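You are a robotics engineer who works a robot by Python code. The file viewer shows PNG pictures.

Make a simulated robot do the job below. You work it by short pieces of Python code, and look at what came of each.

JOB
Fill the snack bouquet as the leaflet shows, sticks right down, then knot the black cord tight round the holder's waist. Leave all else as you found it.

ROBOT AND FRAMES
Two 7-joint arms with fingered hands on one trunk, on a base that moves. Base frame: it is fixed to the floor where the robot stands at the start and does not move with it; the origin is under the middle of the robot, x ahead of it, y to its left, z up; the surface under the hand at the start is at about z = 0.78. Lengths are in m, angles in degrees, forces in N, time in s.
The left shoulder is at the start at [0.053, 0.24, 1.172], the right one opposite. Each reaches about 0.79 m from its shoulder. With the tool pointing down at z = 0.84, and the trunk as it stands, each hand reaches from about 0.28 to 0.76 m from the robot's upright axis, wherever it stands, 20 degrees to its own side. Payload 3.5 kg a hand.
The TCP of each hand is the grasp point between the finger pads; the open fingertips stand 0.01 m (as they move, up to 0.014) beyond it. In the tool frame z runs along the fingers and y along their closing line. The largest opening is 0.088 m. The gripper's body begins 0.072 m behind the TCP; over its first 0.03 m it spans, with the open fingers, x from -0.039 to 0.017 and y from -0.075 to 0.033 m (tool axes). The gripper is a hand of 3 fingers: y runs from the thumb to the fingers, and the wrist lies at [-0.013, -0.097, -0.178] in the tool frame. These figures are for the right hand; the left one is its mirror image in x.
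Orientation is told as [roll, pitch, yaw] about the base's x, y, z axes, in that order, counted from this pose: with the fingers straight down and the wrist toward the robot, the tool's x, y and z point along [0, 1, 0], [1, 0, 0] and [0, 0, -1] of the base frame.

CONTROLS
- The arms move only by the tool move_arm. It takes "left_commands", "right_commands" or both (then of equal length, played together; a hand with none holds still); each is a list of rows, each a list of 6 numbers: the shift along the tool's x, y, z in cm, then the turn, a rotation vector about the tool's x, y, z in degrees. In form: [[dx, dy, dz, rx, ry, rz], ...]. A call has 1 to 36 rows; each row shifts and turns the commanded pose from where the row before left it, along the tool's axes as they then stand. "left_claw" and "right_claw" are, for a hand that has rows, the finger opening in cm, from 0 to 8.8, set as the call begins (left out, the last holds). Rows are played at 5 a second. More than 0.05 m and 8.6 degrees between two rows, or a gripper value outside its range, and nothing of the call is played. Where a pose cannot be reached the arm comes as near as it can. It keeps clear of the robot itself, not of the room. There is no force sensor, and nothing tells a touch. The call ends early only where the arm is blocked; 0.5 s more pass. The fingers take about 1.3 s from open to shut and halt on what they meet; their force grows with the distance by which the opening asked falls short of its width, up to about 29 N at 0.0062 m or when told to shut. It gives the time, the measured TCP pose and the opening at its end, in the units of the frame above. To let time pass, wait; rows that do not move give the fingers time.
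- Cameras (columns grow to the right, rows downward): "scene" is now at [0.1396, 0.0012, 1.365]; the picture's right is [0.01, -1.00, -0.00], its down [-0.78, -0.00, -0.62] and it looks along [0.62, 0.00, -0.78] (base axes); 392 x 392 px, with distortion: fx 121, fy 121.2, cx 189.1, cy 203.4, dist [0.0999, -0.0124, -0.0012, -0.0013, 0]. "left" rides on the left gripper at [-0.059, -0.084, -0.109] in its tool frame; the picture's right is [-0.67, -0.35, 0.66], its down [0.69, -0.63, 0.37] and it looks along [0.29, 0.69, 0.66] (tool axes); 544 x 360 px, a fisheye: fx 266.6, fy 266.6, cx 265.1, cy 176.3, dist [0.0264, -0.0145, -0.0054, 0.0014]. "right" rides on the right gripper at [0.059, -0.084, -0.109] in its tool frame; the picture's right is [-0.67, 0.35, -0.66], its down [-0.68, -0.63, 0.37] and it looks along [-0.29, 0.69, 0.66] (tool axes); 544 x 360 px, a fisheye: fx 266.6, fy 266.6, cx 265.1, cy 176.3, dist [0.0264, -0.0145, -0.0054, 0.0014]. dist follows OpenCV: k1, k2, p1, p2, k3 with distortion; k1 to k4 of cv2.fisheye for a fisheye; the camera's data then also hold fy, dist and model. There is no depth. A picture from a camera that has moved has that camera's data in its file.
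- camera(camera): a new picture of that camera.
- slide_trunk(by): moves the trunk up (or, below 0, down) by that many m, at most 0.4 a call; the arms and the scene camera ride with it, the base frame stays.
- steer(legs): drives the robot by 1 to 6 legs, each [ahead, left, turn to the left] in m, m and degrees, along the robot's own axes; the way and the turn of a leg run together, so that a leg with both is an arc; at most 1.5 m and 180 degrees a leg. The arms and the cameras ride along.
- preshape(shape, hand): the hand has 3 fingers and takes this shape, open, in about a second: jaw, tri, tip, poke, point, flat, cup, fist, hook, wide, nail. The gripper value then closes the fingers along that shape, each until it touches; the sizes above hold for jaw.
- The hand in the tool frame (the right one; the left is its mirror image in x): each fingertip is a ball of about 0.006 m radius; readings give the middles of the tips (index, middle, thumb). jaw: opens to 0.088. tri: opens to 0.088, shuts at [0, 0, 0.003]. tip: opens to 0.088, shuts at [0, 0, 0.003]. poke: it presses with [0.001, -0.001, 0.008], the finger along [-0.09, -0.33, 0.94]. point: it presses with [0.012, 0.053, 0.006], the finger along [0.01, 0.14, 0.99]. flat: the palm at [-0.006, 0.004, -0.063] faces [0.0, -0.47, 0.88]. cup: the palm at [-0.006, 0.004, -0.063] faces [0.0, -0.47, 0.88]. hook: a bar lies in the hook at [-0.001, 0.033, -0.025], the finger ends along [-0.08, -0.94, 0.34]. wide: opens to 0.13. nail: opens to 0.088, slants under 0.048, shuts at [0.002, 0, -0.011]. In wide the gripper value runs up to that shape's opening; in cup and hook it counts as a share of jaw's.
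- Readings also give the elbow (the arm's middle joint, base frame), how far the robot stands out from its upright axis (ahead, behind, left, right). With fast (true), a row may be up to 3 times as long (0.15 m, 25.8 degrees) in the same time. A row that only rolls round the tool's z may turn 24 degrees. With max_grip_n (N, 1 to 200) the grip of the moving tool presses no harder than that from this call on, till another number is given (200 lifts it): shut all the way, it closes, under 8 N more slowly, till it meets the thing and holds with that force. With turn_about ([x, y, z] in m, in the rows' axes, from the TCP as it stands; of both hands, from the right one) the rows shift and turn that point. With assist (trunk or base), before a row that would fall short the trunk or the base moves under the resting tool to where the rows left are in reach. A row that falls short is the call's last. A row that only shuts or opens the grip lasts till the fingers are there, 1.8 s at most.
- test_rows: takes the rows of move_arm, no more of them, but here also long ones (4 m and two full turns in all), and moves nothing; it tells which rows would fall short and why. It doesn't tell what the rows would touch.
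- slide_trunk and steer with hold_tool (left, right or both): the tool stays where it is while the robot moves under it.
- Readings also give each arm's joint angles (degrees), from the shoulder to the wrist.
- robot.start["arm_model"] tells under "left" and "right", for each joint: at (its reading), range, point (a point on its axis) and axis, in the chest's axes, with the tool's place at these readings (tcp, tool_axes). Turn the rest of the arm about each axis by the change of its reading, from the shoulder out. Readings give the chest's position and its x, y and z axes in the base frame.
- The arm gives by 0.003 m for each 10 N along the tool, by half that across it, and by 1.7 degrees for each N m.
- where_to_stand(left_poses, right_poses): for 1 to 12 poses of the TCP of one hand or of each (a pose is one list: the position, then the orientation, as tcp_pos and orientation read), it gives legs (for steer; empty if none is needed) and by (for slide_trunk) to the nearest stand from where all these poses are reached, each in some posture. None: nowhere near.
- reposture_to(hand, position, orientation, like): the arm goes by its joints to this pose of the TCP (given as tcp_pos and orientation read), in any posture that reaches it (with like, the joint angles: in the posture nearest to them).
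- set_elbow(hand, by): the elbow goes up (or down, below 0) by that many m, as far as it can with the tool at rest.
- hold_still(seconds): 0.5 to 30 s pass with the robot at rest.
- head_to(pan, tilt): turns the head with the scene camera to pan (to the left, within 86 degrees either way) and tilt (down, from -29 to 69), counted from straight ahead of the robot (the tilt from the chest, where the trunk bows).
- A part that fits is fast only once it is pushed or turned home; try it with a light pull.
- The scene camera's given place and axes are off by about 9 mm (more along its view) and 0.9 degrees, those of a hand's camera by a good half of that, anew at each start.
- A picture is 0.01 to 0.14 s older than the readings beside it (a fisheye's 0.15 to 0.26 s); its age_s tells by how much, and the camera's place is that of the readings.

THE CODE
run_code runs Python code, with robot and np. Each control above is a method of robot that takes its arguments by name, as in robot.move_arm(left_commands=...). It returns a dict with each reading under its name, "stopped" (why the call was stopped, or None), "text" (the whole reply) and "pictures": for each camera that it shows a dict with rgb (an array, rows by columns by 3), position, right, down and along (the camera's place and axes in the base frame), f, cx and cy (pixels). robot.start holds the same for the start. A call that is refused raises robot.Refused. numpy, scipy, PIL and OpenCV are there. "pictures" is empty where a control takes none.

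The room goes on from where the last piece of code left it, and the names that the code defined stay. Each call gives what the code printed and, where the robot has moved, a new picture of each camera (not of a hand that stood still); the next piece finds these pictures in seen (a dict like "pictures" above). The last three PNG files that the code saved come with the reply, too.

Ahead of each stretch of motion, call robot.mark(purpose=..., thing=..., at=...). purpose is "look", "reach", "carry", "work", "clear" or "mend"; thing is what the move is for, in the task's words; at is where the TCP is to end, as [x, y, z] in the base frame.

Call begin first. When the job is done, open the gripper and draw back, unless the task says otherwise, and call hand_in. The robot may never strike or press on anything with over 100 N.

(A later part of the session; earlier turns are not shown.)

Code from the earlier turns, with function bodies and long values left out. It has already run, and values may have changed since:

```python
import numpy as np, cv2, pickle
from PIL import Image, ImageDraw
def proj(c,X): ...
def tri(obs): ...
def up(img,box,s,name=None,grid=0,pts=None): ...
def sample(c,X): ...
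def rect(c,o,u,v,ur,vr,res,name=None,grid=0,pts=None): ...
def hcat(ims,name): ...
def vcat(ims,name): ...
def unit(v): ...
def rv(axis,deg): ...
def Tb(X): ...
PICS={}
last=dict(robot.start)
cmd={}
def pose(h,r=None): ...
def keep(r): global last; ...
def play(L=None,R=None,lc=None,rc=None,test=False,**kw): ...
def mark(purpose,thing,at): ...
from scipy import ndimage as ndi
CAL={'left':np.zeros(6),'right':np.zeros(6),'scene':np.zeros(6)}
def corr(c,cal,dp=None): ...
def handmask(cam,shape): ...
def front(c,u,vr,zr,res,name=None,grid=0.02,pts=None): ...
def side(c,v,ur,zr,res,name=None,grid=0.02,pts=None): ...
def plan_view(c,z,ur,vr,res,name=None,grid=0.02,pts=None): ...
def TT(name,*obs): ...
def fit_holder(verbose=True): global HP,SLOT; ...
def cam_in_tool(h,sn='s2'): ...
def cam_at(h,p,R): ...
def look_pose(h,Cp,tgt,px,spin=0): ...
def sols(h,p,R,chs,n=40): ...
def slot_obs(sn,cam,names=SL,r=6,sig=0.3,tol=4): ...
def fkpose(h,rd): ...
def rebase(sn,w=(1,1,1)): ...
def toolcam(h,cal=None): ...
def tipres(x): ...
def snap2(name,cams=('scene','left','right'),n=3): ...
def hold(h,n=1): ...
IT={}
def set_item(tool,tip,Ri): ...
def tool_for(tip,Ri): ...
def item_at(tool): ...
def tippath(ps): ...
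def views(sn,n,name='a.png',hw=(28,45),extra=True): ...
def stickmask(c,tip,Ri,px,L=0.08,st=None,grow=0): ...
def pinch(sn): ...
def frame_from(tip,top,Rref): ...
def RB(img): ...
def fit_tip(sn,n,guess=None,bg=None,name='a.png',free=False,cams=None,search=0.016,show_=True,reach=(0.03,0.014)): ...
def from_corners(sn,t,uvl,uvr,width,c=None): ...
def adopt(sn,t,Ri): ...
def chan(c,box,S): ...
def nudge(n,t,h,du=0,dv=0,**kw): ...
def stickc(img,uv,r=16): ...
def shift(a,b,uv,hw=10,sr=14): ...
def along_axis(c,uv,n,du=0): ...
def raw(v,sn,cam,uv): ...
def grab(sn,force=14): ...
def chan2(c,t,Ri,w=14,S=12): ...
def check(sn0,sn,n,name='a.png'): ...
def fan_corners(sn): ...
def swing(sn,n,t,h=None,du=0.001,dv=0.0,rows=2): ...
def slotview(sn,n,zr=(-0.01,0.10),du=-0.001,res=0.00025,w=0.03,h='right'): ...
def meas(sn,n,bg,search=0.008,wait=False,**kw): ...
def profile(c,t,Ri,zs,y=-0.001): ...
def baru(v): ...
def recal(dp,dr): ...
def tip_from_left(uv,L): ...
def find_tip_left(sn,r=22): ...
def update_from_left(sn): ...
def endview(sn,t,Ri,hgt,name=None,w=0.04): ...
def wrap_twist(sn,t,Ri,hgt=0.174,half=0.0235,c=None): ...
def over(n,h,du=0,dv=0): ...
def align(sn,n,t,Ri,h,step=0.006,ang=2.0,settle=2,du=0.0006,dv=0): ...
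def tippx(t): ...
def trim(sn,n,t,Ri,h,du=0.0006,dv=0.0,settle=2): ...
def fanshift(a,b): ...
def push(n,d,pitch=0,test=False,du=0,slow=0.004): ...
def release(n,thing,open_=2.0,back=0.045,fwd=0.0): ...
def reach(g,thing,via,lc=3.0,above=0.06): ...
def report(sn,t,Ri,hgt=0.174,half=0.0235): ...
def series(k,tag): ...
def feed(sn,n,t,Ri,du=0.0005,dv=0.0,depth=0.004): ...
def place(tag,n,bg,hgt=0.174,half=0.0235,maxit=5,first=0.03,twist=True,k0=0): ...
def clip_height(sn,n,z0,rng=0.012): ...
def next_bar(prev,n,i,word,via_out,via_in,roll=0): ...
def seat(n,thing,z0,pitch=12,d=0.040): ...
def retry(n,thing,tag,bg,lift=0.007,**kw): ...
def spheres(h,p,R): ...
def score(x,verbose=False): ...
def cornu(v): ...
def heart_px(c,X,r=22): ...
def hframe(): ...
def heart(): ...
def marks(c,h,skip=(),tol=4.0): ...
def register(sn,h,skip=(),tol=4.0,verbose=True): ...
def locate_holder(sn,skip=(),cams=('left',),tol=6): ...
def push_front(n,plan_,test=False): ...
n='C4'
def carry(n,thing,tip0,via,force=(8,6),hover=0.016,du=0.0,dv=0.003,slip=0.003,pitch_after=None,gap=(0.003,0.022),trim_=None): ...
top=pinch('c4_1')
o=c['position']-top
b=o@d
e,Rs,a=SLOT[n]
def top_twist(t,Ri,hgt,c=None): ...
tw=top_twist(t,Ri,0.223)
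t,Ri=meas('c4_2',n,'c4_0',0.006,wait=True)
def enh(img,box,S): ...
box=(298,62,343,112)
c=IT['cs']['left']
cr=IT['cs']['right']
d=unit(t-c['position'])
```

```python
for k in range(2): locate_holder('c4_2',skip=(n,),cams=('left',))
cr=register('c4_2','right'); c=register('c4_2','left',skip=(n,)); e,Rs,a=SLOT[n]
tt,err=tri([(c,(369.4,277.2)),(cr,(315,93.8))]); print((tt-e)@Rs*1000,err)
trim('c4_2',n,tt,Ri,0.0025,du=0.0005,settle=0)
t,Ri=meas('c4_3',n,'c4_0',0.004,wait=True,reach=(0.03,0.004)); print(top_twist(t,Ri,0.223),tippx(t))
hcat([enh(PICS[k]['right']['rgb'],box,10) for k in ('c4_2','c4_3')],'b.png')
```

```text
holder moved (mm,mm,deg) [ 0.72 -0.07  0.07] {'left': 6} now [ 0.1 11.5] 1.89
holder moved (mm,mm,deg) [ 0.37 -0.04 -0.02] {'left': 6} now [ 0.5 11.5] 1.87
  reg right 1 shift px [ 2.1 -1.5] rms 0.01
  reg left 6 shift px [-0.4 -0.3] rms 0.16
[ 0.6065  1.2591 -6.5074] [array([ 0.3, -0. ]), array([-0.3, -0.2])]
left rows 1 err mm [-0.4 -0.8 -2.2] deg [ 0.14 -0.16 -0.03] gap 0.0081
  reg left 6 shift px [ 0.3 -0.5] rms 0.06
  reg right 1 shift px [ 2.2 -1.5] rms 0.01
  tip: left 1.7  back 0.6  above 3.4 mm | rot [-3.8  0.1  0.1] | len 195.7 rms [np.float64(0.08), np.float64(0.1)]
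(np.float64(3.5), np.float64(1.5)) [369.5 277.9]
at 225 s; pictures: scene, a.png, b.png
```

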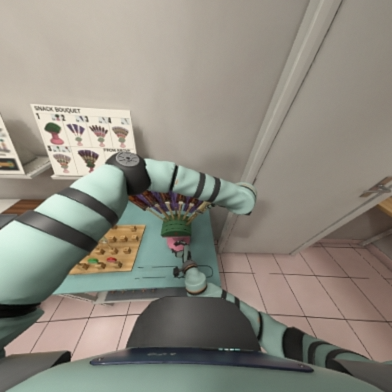

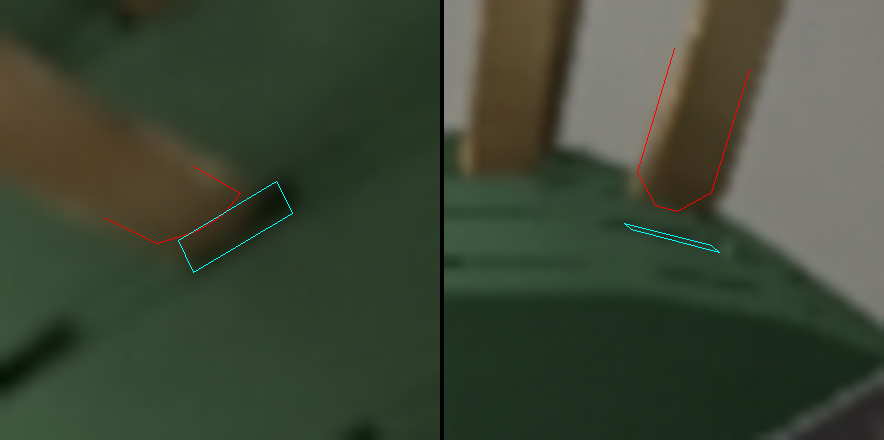

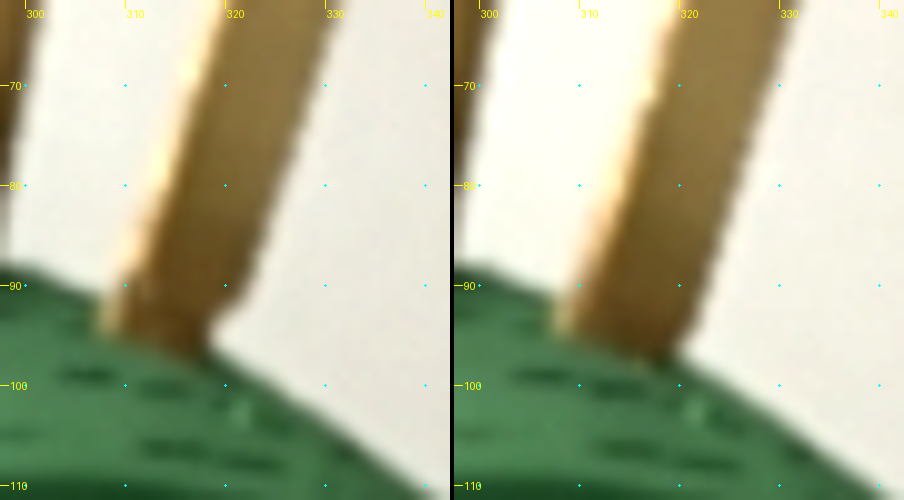

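```python
import os,glob
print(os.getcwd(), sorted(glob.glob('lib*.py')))
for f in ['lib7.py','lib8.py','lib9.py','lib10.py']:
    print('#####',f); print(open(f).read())
```

```text
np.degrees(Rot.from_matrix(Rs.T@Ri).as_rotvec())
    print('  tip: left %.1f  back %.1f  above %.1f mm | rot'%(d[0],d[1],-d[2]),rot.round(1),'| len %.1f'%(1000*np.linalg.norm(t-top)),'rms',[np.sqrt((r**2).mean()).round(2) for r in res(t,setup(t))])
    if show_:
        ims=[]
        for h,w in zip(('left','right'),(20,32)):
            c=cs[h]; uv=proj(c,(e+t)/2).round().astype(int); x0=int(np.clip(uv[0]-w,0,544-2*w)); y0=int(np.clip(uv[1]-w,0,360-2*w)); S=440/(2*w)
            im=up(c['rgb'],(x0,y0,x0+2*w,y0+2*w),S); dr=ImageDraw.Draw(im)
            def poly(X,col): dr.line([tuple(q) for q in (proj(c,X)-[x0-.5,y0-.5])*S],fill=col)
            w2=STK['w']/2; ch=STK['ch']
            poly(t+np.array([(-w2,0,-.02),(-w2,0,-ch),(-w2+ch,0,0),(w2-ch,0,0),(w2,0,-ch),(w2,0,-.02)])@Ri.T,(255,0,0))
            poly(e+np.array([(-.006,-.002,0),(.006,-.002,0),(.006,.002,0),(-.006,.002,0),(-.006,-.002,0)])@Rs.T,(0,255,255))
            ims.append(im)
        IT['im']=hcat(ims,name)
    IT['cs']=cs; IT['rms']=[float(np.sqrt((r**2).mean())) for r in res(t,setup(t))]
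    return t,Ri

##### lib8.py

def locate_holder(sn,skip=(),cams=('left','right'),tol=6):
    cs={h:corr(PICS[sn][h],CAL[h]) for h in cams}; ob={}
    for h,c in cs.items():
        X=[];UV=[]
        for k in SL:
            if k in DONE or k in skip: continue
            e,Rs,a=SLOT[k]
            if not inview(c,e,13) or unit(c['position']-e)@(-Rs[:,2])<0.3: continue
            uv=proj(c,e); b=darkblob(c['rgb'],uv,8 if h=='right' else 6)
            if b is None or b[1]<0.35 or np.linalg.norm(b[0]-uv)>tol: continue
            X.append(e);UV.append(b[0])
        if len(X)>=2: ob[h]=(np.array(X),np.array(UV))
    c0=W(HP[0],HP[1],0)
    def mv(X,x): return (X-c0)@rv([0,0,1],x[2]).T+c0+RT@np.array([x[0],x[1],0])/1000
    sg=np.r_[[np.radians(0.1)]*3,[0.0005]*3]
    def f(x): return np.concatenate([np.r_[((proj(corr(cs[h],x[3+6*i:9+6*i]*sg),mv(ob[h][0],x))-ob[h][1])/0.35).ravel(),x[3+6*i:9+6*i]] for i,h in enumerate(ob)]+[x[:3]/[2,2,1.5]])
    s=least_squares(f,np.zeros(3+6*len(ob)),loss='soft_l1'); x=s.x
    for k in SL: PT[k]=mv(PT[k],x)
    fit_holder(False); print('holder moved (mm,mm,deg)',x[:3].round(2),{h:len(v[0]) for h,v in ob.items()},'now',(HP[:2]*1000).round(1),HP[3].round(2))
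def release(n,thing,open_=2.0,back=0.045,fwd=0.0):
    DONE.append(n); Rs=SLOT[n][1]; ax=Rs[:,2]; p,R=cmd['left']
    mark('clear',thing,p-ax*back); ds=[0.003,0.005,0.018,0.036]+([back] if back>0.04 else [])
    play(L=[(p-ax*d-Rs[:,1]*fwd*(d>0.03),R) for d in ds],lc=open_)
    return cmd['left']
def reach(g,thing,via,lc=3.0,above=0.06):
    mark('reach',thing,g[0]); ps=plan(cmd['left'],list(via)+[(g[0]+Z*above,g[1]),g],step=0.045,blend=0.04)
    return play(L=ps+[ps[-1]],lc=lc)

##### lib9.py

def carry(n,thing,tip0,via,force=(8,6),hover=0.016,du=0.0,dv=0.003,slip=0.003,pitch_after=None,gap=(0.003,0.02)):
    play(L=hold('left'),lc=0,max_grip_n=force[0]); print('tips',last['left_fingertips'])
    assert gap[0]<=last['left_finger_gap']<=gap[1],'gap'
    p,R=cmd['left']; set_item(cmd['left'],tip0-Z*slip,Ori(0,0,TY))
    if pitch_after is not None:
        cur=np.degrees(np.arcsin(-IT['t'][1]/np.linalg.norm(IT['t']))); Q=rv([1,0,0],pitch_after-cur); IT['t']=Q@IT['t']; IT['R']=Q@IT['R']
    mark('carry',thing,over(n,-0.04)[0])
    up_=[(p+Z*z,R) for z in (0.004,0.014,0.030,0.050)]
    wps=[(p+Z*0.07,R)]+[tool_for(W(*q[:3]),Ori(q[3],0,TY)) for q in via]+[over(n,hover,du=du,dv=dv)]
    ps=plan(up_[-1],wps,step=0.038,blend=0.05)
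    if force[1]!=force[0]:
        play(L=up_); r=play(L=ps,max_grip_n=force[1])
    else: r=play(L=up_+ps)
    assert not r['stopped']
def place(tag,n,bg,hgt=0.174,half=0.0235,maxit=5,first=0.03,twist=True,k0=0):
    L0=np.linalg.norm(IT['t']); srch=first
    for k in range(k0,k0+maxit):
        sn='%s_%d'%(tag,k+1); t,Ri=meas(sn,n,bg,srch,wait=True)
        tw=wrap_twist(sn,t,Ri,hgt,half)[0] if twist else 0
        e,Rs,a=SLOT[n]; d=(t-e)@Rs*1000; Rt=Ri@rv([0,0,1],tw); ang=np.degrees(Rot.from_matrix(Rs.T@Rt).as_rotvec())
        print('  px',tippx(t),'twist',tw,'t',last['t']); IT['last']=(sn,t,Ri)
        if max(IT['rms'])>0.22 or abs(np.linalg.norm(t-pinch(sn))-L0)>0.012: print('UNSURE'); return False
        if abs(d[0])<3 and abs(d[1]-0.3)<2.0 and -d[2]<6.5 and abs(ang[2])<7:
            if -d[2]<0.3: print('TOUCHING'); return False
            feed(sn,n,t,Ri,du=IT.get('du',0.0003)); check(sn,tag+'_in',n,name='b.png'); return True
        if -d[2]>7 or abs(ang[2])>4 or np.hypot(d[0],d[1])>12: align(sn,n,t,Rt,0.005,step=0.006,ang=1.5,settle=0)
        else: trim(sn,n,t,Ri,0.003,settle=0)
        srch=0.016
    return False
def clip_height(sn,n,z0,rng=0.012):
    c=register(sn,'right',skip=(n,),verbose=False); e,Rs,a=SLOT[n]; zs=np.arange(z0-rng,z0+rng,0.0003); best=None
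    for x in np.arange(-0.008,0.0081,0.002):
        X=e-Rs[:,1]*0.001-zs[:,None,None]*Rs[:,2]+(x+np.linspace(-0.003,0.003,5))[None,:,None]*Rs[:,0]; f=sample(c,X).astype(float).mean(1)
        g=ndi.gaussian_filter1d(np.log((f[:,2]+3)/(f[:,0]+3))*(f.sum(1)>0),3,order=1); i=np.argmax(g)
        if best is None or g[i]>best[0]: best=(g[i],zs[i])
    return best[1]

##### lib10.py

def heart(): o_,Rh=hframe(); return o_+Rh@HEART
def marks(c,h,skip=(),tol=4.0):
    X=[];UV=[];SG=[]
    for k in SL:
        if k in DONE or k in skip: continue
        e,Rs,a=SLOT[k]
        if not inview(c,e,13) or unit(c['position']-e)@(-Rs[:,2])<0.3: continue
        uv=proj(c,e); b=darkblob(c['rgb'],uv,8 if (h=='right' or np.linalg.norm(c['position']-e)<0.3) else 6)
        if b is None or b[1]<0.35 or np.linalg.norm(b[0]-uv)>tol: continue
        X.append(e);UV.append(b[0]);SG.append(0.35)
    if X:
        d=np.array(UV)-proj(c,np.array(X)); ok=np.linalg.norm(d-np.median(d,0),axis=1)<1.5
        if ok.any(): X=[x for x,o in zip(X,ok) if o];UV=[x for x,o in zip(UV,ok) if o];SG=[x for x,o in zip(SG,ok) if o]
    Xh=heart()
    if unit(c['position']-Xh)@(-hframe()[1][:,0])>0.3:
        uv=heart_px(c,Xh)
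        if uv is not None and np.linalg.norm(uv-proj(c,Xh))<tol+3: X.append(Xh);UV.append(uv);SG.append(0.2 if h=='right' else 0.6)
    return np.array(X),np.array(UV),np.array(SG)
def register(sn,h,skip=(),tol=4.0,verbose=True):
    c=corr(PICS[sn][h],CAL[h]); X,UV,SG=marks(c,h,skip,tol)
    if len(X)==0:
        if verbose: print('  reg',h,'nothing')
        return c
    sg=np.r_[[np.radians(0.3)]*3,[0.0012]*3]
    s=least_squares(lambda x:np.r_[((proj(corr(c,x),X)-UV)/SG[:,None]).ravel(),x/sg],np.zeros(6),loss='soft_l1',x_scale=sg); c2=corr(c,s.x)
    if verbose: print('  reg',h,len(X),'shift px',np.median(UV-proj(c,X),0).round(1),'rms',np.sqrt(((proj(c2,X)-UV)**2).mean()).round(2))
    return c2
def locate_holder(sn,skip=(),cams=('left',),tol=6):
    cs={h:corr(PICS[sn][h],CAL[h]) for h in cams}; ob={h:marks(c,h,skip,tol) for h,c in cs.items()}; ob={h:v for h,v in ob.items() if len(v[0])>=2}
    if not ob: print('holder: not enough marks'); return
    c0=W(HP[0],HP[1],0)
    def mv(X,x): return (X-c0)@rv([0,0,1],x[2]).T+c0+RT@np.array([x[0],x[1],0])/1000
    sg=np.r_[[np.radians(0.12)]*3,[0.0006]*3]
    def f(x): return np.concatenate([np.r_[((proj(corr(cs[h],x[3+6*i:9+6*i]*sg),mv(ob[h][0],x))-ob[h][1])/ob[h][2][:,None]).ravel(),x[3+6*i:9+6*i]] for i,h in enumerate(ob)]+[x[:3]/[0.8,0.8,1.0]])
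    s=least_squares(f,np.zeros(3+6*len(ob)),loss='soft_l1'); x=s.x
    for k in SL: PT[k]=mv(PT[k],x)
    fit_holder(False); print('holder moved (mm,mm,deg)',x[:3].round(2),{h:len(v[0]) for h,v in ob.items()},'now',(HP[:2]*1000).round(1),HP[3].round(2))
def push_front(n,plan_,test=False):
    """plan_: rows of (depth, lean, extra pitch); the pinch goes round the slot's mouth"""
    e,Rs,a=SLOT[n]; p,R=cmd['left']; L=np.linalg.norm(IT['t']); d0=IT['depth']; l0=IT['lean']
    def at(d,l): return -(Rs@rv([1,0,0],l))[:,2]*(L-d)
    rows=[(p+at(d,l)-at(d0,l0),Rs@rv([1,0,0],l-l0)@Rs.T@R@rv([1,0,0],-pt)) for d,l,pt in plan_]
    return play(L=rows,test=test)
at 225 s; pictures: none, as the robot has not moved
```

```python
feed('c4_3',n,t,Ri,du=0.0003,dv=0.0007); check('c4_3','c4_in',n)
print((pose(last,'left')[0]-cmd['left'][0])*1000 if True else 0)
```

```text
left rows 4 err mm [-0.9 -0.5 -2.4] deg [ 0.01  0.15 -0.01] gap 0.0076
slip px [[-1.3, -1.1, 0.9]] [[-0.0049, 0.0068, 0.0039], [0.0089, 0.0109, 0.0036], [-0.0012, -0.0104, 0.0024]]
Traceback (most recent call last):
  File "code128", line 2, in <module>
    print((pose(last,'left')[0]-cmd['left'][0])*1000 if True else 0)
           ~~~~^^^^^^^^^^^^^
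TypeError: unsupported operand type(s) for +: 'dict' and 'str'
at 226 s; pictures: scene, left, a.png
```

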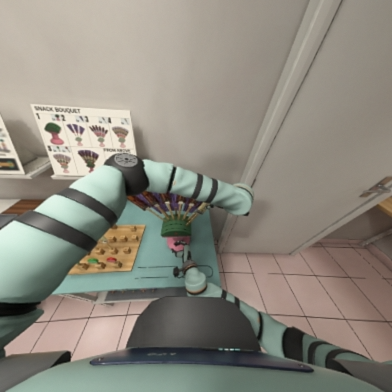

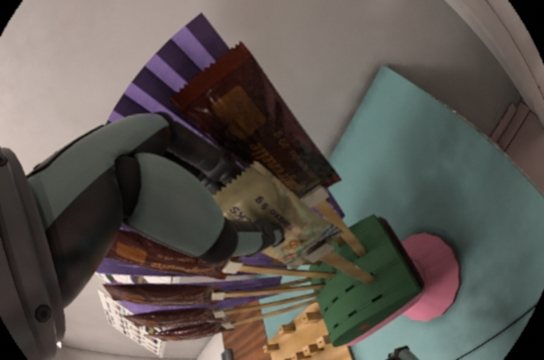

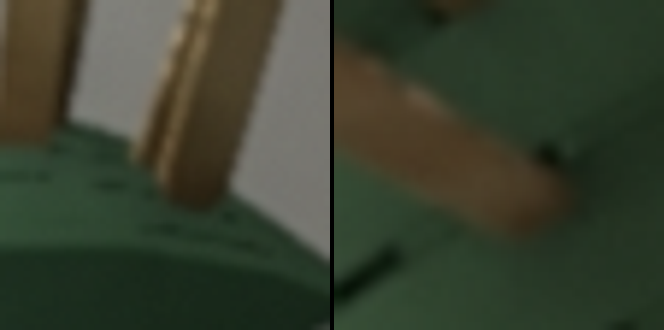

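```python
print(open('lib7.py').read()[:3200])
import inspect
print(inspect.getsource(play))
t2,Ri2=fit_tip('c4_in',n,bg='c4_0',search=0.008)
```

```text
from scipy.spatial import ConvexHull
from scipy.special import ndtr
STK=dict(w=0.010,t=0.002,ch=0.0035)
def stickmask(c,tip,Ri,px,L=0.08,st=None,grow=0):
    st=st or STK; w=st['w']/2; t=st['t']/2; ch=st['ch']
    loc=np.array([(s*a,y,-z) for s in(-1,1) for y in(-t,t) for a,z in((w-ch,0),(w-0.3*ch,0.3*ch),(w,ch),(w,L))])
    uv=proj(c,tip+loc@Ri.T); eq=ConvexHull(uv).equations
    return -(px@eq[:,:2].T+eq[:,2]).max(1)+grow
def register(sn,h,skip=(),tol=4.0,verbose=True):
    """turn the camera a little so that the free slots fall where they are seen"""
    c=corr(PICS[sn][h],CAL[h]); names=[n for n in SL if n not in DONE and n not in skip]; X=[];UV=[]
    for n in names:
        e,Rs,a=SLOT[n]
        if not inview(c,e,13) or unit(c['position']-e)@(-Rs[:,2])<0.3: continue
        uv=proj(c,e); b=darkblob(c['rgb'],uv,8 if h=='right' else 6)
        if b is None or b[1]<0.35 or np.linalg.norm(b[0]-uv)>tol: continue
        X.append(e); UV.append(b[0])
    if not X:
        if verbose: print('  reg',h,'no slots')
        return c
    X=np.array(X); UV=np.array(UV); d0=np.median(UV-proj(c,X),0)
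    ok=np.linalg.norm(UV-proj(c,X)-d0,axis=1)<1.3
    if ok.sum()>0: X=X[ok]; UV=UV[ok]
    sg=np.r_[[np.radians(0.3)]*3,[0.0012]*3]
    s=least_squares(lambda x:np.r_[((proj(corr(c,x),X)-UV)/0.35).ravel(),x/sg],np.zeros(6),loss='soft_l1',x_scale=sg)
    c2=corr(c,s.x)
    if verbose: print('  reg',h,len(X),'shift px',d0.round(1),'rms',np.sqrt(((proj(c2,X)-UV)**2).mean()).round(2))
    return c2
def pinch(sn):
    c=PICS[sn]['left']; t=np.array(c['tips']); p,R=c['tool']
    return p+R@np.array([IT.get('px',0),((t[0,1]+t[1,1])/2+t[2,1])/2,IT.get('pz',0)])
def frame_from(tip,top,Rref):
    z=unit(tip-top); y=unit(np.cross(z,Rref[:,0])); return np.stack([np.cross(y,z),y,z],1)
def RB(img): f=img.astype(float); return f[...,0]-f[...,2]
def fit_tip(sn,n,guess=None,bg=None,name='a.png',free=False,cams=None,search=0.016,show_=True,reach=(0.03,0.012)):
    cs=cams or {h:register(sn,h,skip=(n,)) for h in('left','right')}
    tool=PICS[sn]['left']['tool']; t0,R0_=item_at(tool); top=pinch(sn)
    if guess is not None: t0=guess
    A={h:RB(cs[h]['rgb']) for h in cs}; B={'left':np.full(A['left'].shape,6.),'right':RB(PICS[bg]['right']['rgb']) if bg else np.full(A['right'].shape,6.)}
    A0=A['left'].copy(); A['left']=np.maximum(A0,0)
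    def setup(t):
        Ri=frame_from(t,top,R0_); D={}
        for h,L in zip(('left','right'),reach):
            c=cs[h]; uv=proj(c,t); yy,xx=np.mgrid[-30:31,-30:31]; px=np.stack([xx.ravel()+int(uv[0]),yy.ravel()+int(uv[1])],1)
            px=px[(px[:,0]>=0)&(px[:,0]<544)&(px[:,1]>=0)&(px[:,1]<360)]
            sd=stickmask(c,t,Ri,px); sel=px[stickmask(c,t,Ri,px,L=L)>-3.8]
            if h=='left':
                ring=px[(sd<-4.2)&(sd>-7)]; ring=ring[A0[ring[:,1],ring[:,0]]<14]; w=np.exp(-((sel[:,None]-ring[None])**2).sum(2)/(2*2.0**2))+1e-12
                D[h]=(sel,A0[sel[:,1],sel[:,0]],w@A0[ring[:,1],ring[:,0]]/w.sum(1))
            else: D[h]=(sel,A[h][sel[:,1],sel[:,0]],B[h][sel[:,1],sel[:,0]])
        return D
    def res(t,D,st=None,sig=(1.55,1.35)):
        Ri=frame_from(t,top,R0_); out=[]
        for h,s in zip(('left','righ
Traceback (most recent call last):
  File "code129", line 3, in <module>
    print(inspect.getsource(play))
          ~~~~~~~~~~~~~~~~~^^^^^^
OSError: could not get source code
at 226 s; pictures: none, as the robot has not moved
```

```python
t2,Ri2=fit_tip('c4_in',n,bg='c4_0',search=0.008,reach=(0.03,0.004))
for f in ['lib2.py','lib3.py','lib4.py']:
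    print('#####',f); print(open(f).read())
```

```text
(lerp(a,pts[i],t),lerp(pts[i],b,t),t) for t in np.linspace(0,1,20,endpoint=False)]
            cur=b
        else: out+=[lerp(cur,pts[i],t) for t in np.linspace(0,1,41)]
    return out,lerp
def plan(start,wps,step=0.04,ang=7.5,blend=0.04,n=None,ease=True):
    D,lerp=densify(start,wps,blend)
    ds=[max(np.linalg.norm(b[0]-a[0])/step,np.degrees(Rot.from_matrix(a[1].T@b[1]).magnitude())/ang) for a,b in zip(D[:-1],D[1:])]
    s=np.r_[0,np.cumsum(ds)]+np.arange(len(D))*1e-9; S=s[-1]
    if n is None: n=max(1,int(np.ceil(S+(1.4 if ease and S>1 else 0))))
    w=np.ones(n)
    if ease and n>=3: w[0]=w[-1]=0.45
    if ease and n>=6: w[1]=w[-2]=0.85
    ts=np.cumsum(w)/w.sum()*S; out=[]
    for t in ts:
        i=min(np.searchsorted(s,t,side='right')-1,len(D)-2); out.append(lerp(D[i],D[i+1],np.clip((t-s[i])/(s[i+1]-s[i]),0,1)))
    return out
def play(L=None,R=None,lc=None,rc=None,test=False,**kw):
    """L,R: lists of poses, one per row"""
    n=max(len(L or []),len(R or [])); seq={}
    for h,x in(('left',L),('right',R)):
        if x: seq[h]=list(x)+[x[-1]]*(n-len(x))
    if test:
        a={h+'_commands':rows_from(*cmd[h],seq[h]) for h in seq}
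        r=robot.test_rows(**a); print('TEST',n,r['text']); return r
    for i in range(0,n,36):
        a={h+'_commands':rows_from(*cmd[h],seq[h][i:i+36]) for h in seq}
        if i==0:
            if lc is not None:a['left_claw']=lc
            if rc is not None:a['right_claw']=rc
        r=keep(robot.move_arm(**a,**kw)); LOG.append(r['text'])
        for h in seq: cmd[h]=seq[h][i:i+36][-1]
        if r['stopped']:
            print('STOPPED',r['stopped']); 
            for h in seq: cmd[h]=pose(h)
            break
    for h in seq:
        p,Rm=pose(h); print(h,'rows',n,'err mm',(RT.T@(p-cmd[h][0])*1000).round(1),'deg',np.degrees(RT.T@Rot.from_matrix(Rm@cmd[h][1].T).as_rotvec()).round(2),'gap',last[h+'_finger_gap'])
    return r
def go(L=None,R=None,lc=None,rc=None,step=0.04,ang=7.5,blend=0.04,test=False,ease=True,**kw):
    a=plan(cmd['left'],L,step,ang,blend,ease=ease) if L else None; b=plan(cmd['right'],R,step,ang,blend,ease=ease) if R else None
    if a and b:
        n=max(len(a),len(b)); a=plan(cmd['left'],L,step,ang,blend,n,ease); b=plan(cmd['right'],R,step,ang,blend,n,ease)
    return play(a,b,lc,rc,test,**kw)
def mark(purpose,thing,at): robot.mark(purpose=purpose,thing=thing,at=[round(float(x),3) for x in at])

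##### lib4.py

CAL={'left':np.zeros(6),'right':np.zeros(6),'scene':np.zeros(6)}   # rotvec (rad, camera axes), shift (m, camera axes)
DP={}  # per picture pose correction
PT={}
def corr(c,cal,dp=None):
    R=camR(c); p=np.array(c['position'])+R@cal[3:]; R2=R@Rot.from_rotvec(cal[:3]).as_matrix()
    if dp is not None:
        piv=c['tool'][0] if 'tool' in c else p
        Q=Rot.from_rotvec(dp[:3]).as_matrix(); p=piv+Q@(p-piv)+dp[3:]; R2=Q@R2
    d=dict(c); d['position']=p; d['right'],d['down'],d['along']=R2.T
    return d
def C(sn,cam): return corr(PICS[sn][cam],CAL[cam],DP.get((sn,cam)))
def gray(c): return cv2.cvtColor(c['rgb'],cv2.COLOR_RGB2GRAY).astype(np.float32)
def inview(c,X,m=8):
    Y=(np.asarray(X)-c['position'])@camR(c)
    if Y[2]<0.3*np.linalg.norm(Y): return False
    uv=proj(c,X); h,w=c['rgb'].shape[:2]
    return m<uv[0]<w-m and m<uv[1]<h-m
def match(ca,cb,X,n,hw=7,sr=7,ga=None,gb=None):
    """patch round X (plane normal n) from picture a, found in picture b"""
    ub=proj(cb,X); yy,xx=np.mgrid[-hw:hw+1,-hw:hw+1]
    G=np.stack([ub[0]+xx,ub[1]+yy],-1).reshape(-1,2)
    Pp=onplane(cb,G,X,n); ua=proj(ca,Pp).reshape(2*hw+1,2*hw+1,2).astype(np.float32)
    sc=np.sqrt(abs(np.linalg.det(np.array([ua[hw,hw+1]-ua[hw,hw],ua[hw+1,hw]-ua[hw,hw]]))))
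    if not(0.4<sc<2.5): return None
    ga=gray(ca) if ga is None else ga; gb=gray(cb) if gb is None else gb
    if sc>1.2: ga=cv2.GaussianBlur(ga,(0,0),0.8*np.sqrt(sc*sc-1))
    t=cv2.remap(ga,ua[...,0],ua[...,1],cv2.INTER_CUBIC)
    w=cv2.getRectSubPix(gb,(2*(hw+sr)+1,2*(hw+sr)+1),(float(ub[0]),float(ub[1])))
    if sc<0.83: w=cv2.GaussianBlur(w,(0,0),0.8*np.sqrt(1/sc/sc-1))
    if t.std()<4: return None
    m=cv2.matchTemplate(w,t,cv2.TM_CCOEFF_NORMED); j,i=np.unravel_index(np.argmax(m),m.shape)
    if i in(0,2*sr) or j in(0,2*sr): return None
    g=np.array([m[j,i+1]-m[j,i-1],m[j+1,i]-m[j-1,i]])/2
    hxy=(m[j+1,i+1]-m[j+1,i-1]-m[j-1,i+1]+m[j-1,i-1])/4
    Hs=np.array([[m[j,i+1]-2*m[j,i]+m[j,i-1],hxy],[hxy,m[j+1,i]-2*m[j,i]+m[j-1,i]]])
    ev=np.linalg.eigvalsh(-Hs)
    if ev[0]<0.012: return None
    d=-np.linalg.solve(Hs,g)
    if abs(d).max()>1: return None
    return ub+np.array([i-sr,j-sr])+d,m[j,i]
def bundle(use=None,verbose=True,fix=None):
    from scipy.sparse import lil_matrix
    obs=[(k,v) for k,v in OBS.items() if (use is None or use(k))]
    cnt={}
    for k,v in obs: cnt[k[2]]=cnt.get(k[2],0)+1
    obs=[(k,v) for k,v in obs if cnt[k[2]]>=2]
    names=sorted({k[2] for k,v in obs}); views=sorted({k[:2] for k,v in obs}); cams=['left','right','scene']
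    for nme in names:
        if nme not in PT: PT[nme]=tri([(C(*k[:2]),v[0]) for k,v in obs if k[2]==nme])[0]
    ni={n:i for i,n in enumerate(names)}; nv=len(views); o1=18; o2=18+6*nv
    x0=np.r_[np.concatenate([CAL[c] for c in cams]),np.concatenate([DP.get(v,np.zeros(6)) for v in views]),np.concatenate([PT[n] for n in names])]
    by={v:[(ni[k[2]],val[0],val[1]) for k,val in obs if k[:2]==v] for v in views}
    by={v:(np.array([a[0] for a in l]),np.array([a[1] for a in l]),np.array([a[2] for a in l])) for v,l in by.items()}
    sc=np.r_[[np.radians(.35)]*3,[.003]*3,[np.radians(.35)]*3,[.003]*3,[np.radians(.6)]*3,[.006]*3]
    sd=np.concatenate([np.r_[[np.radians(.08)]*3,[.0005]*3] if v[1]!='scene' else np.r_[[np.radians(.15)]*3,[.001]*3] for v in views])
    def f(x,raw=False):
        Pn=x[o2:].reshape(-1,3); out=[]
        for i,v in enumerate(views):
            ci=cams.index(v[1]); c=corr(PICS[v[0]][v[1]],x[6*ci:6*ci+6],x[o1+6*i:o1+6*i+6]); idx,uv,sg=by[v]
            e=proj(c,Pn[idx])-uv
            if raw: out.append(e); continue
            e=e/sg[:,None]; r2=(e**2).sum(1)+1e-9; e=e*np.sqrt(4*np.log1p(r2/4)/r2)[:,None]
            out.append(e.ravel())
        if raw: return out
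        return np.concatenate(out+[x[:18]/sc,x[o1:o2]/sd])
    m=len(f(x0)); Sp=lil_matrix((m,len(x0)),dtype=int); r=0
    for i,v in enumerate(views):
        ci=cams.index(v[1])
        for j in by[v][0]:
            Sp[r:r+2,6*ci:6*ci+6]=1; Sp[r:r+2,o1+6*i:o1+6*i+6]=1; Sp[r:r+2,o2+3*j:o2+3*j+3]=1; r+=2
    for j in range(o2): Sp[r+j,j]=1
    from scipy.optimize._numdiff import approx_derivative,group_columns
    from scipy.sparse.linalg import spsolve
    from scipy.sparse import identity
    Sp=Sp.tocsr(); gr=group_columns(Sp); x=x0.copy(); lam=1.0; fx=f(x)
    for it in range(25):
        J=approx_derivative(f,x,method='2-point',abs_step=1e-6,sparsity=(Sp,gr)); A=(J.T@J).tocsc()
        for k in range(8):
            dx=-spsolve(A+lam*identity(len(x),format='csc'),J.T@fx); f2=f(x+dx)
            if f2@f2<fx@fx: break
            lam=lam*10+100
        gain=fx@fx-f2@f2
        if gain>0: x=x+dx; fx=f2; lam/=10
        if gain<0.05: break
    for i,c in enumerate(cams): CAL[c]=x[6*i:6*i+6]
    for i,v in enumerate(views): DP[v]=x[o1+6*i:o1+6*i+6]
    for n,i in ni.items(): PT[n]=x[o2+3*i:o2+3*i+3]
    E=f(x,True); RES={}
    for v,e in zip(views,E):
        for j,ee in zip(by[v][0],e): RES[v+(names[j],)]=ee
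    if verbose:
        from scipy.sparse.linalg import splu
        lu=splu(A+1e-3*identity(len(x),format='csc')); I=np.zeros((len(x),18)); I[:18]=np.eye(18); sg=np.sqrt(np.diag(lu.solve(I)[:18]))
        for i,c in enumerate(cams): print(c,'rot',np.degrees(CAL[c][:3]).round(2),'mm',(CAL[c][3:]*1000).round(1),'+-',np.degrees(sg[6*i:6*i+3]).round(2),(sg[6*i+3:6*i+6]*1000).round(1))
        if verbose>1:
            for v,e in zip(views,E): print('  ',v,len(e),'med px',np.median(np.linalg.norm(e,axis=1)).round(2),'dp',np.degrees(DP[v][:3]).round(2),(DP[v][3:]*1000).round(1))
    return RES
at 226 s; pictures: a.png
```

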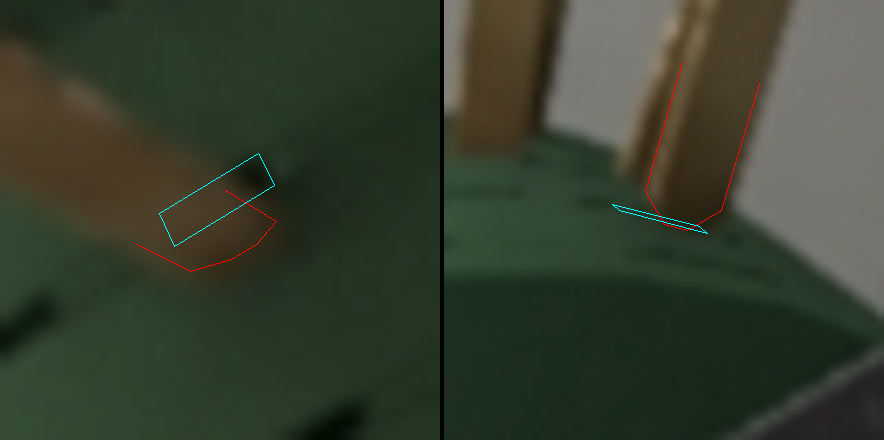

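```python
t2,Ri2=fit_tip('c4_in',n,bg='c4_0',search=0.008,reach=(0.03,0.004))
print(pose('left')[0]-cmd['left'][0], PICS['c4_3']['left']['tips'],PICS['c4_in']['left']['tips'])
hcat([Image.fromarray(PICS['c4_3']['left']['rgb']),Image.fromarray(PICS['c4_in']['left']['rgb'])],'b.png')
Image.fromarray(PICS['c4_in']['right']['rgb']).resize((1088,720),Image.BICUBIC).save('c.png')
```

```text
reg left 6 shift px [ 1.  -0.1] rms 0.09
  reg right 1 shift px [ 1.5 -1.2] rms 0.01
  tip: left -0.2  back -6.7  above 0.4 mm | rot [-1.9 -0.5  0.3] | len 190.6 rms [np.float64(0.05), np.float64(0.13)]
[-0.0008 -0.0006 -0.0024] [[-0.0053, 0.0086, 0.0039], [0.0089, 0.0109, 0.0036], [0.0, -0.0125, 0.0031]] [[-0.0049, 0.0068, 0.0039], [0.0089, 0.0109, 0.0036], [-0.0012, -0.0104, 0.0024]]
at 226 s; pictures: a.png, b.png, c.png
```

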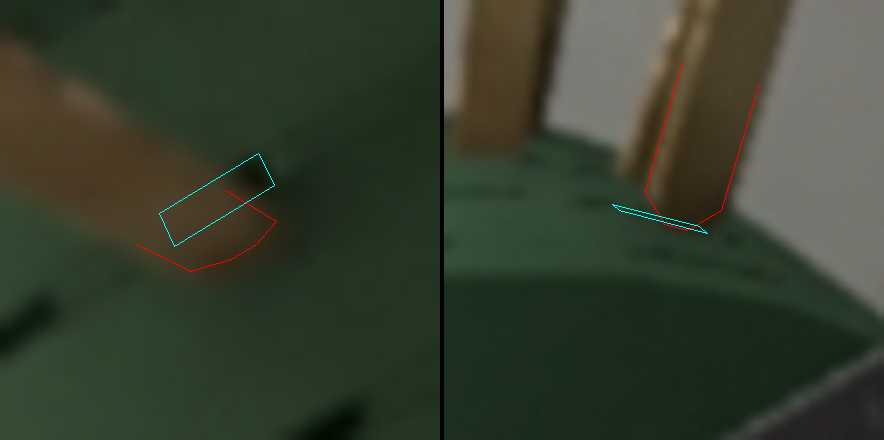

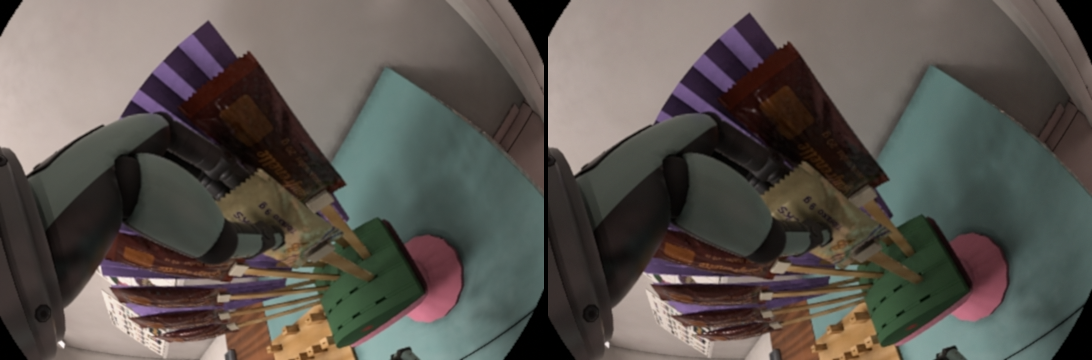

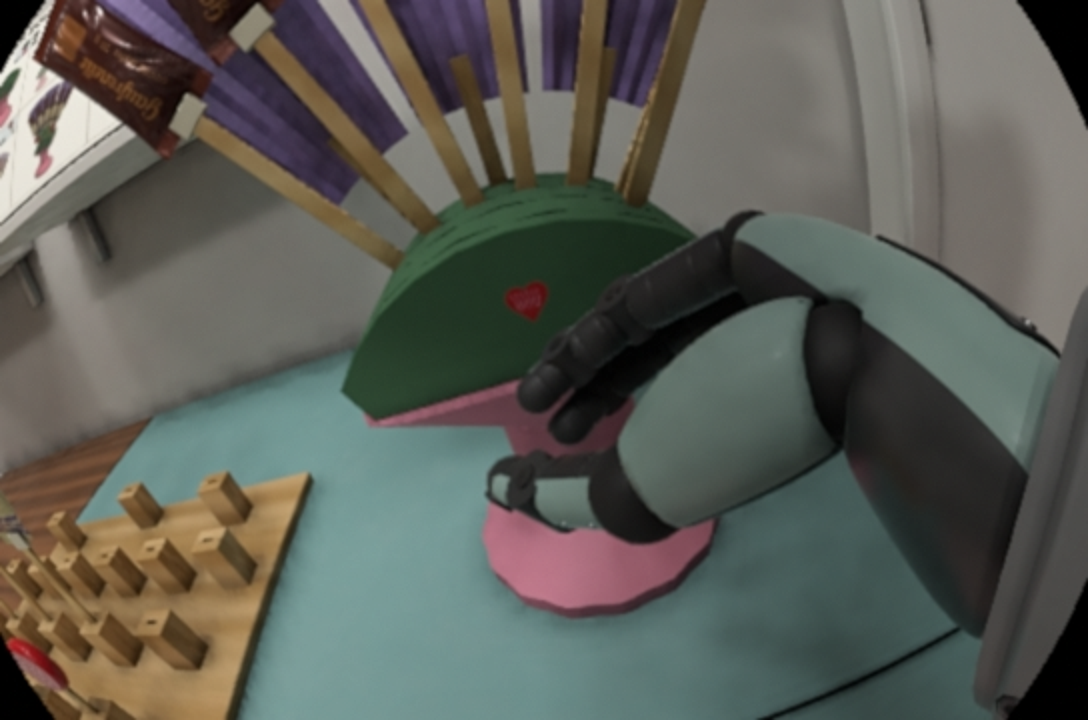

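```python
set_item(PICS['c4_in']['left']['tool'],t2,Ri2)
ax=SLOT[n][1][:,2]; p,R=cmd['left']; mark('mend','corn-stick bag',p-ax*0.004)
q=swing('c4_in',n,t2,0.004,du=-0.001,dv=0.0,rows=1)[-1]
play(L=[(p-ax*0.004,R),q])
t,Ri=meas('c4_4',n,'c4_0',0.012,wait=True,reach=(0.03,0.004)); print(last['left_fingertips'])
```

```text
left rows 2 err mm [-0.3  1.3 -1.8] deg [ 0.06 -0.06 -0.17] gap 0.0049
  reg left 6 shift px [ 0.  -0.3] rms 0.04
  reg right 1 shift px [ 2.1 -1.5] rms 0.01
  tip: left 3.3  back 3.2  above 3.1 mm | rot [-4.5  0.3  0.3] | len 191.3 rms [np.float64(0.06), np.float64(0.15)]
[[-0.0048, 0.0064, 0.0043], [0.009, 0.0089, 0.0028], [-0.001, -0.0096, 0.0019]]
at 227 s; pictures: scene, left, a.png
```

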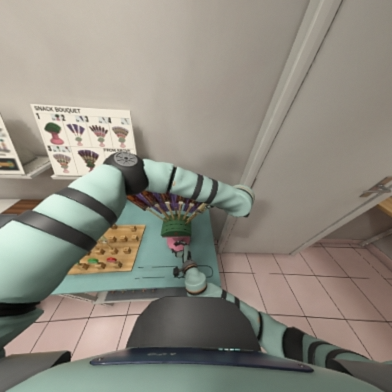

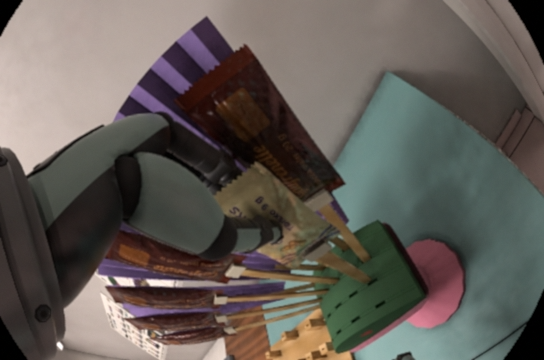

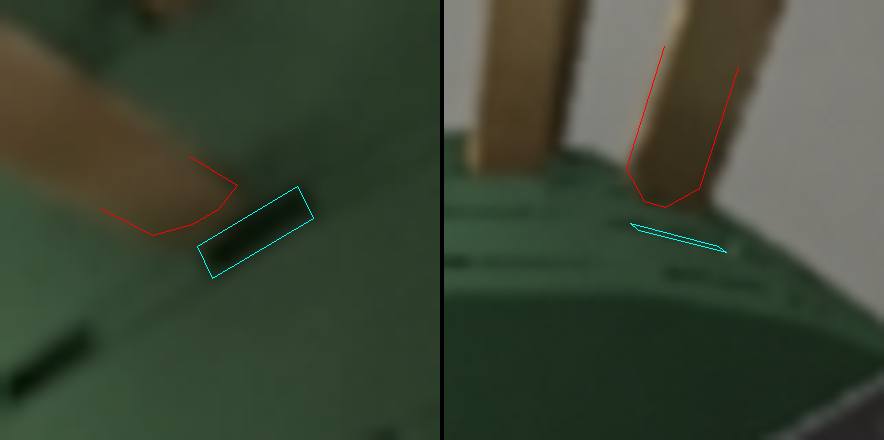

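```python
e,Rs,a=SLOT[n]; cl=IT['cs']['left']; cr=IT['cs']['right']
print('left cam in slot frame',((cl['position']-e)@Rs*1000).round(0),'right',((cr['position']-e)@Rs*1000).round(0))
d=unit(t-cl['position'])
for s in (-0.002,0,0.002,0.004):
    X=t+d*s; print(s,((X-e)@Rs*1000).round(1),'len',np.linalg.norm(X-pinch('c4_4')).round(4),proj(cr,X).round(1))
uv=proj(cr,e).round().astype(int); box=(uv[0]-25,uv[1]-40,uv[0]+25,uv[1]+10)
hcat([enh(PICS[s_]['right']['rgb'],box,7) for s_ in ('c4_0','c4_in','c4_4')],'a.png'); print(box)
```

```text
left cam in slot frame [ -54. -111. -287.] right [  69. -224.  -32.]
-0.002 [ 2.9  2.5 -4.9] len 0.1894 [311.3  94.5]
0 [ 3.3  3.2 -3.1] len 0.1913 [310.2  96.2]
0.002 [ 3.7  3.9 -1.2] len 0.1931 [309.   97.9]
0.004 [4.1 4.7 0.6] len 0.195 [307.9  99.6]
(np.int64(289), np.int64(61), np.int64(339), np.int64(111))
at 227 s; pictures: a.png
```

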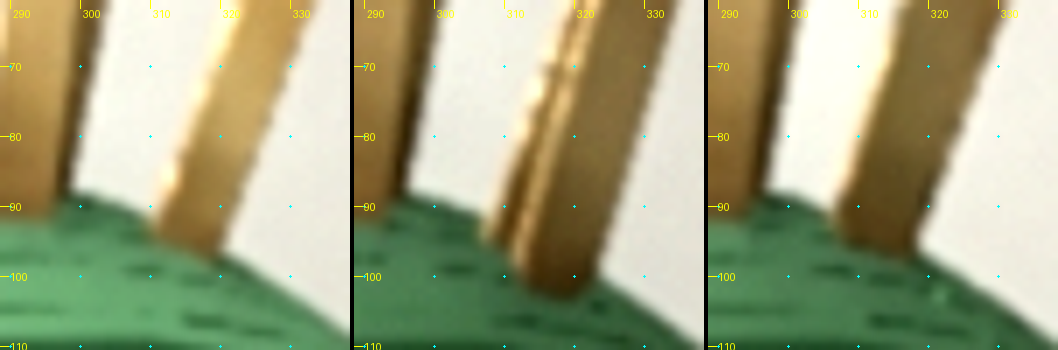

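```python
t=e+Rs@np.array([2.6,3.0,-3.6])/1000
mark('carry','corn-stick bag',over(n,-0.04)[0])
trim('c4_4',n,t,Ri,0.003,du=0.0002,dv=0,settle=0)
t,Ri=meas('c4_5',n,'c4_0',0.012,wait=True,reach=(0.03,0.004)); print(last['left_fingertips'])
cr=IT['cs']['right']; uv=proj(cr,e).round().astype(int); box=(uv[0]-25,uv[1]-40,uv[0]+25,uv[1]+10)
hcat([enh(PICS[s_]['right']['rgb'],box,7) for s_ in ('c4_4','c4_5')],'b.png'); print(proj(cr,e),proj(cr,t))
```

```text
left rows 1 err mm [-1.1  0.1 -2.1] deg [ 0.45 -0.3  -0.01] gap 0.0051
  reg left 6 shift px [0.3 0.8] rms 0.08
  reg right 1 shift px [ 2.2 -1.5] rms 0.01
  tip: left 2.5  back -1.2  above 2.8 mm | rot [-3.4 -0.3  0.1] | len 191.5 rms [np.float64(0.06), np.float64(0.1)]
[[-0.0048, 0.0064, 0.0043], [0.0089, 0.0106, 0.0038], [0.0006, -0.0095, 0.0022]]
[313.7837 101.1015] [312.3636  97.6434]
at 228 s; pictures: scene, a.png, b.png
```

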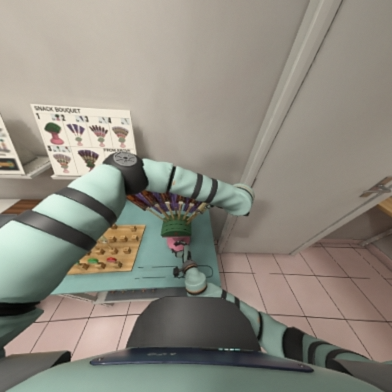

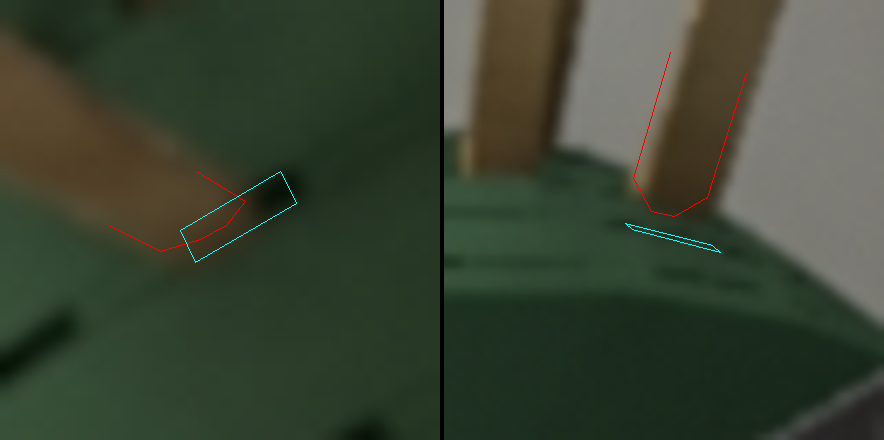

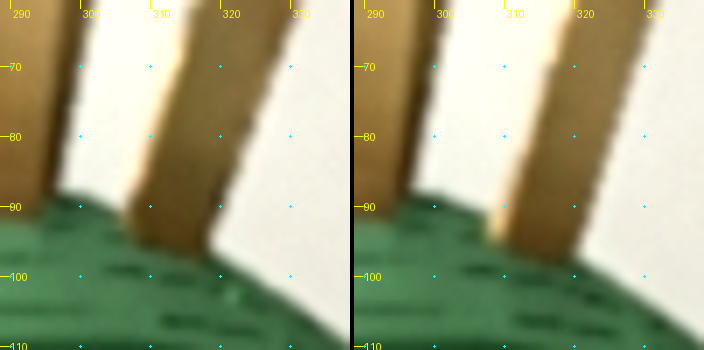

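```python
ims=[]
for s_ in ('c4_0','c4_3','c4_in','c4_5'):
    c0=corr(PICS[s_]['right'],CAL['right']); c=register(s_,'right',skip=(n,))
    print(s_,(Tb(PICS[s_]['right']['tool'][0])*1000).round(1),'heart',heart_px(c0,heart()),proj(c0,heart()).round(1))
    pts=[proj(c,SLOT[k][0]-SLOT[k][1][:,2]*h) for k in SLOT for h in ((0,0.01,0.02) if k[0]=='B' else (0,))]
    if s_ in('c4_0','c4_5'): ims.append(up(np.clip(c['rgb']*1.6,0,255).astype(np.uint8),(180,60,350,170),6,pts=pts))
vcat(ims,'a.png')
for s_ in ('c4_3','c4_5'):
    c=corr(PICS[s_]['left'],CAL['left']); X,UV,SG=marks(c,'left',(n,),6); print(s_,(UV-proj(c,X)).round(1).tolist(),(np.array([Tb(x) for x in X])*1000).round(0)[:,:2].tolist())
```

```text
reg right 1 shift px [ 0.9 -1.3] rms 0.01
c4_0 [-124.3   14.7  950.3] heart [266.749  148.9554] [265.9 150.3]
  reg right 1 shift px [ 2.2 -1.5] rms 0.01
c4_3 [-124.7   11.9  950. ] heart [264.3359 149.1594] [262.1 150.7]
  reg right 1 shift px [ 1.5 -1.2] rms 0.01
c4_in [-124.6   11.8  949.9] heart [263.3986 149.3994] [261.9 150.6]
  reg right 1 shift px [ 2.2 -1.5] rms 0.01
c4_5 [-124.7   12.   950. ] heart [264.444  149.1446] [262.2 150.7]
c4_3 [[0.2, -0.4], [0.3, -0.5], [0.2, -0.5], [0.3, -0.5], [0.3, -0.5], [0.5, -0.6]] [[-14.0, 38.0], [-13.0, 11.0], [-13.0, -16.0], [-42.0, 27.0], [-41.0, -7.0], [-40.0, -40.0]]
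c4_5 [[0.3, 0.9], [0.2, 0.7], [0.3, 0.9], [0.1, 0.9], [0.4, 0.8], [0.4, 0.8]] [[-14.0, 38.0], [-13.0, 11.0], [-13.0, -16.0], [-42.0, 27.0], [-41.0, -7.0], [-40.0, -40.0]]
at 228 s; pictures: a.png
```

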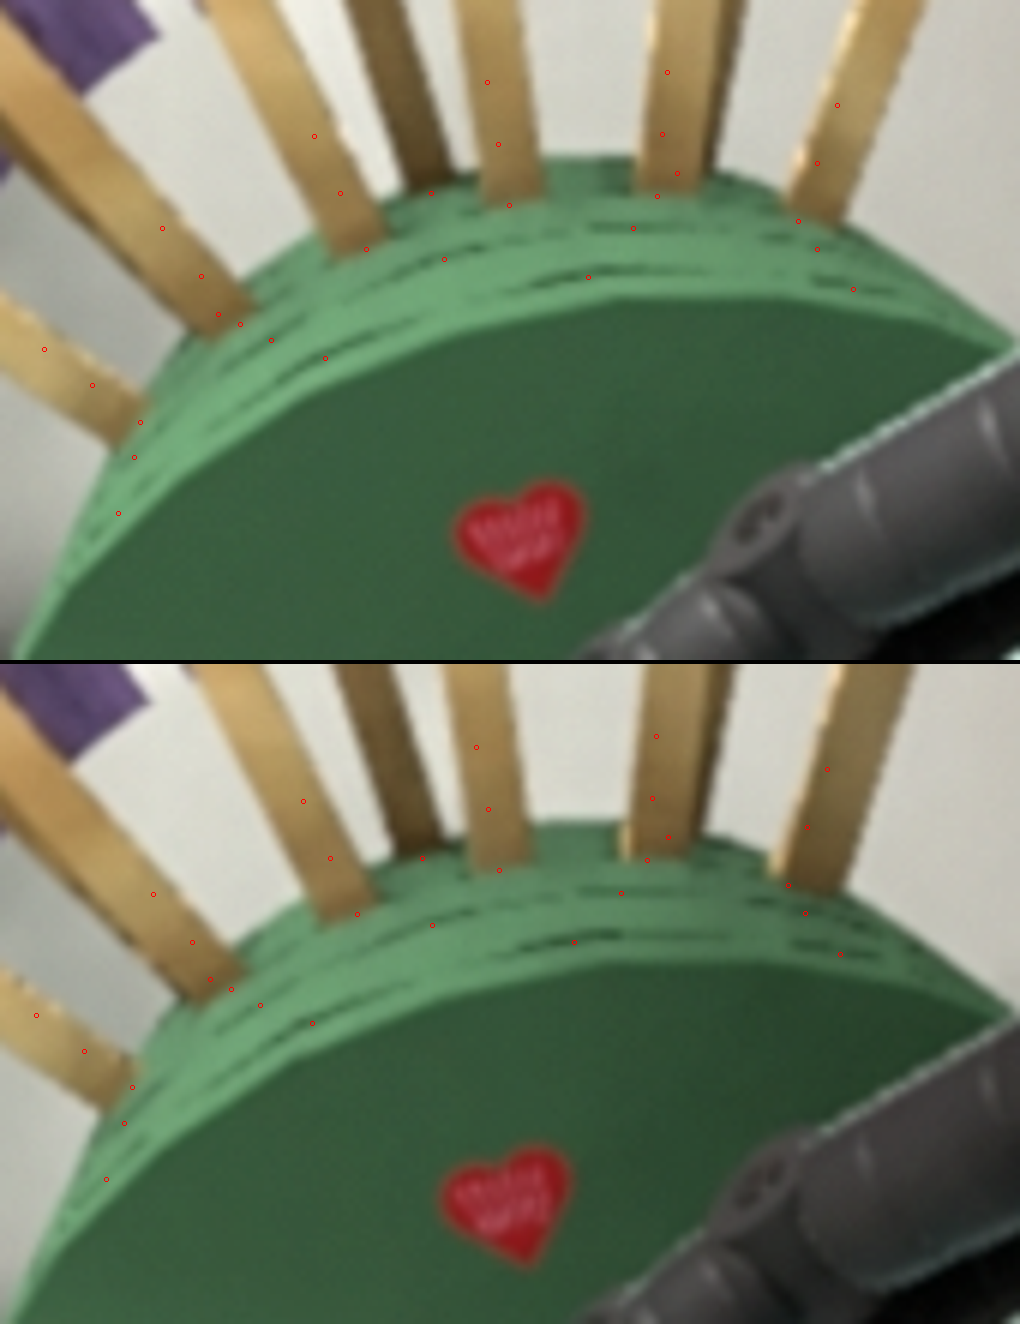

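```python
t=e+Rs@np.array([1.6,-0.9,-3.0])/1000
feed('c4_5',n,t,Ri,du=0.0,dv=0.0); keep(robot.hold_still(seconds=0.5)); check('c4_5','c4_in2',n,name='b.png')
t2,Ri2=fit_tip('c4_in2',n,bg='c4_0',search=0.008,reach=(0.03,0.004))
```

```text
left rows 4 err mm [-0.2 -3.2  1.5] deg [0.23 0.   0.03] gap 0.0045
slip px [[-3.8, 0.0, 1.0]] [[-0.0048, 0.0064, 0.0043], [0.0099, 0.0097, 0.0029], [0.0006, -0.0095, 0.0022]]
  reg left 6 shift px [-0.1  0.2] rms 0.19
  reg right 1 shift px [ 1.7 -0.8] rms 0.01
  tip: left 3.7  back 1.7  above 0.7 mm | rot [-4.4  0.7  0.1] | len 190.6 rms [np.float64(0.06), np.float64(0.11)]
at 230 s; pictures: scene, left, b.png, a.png
```

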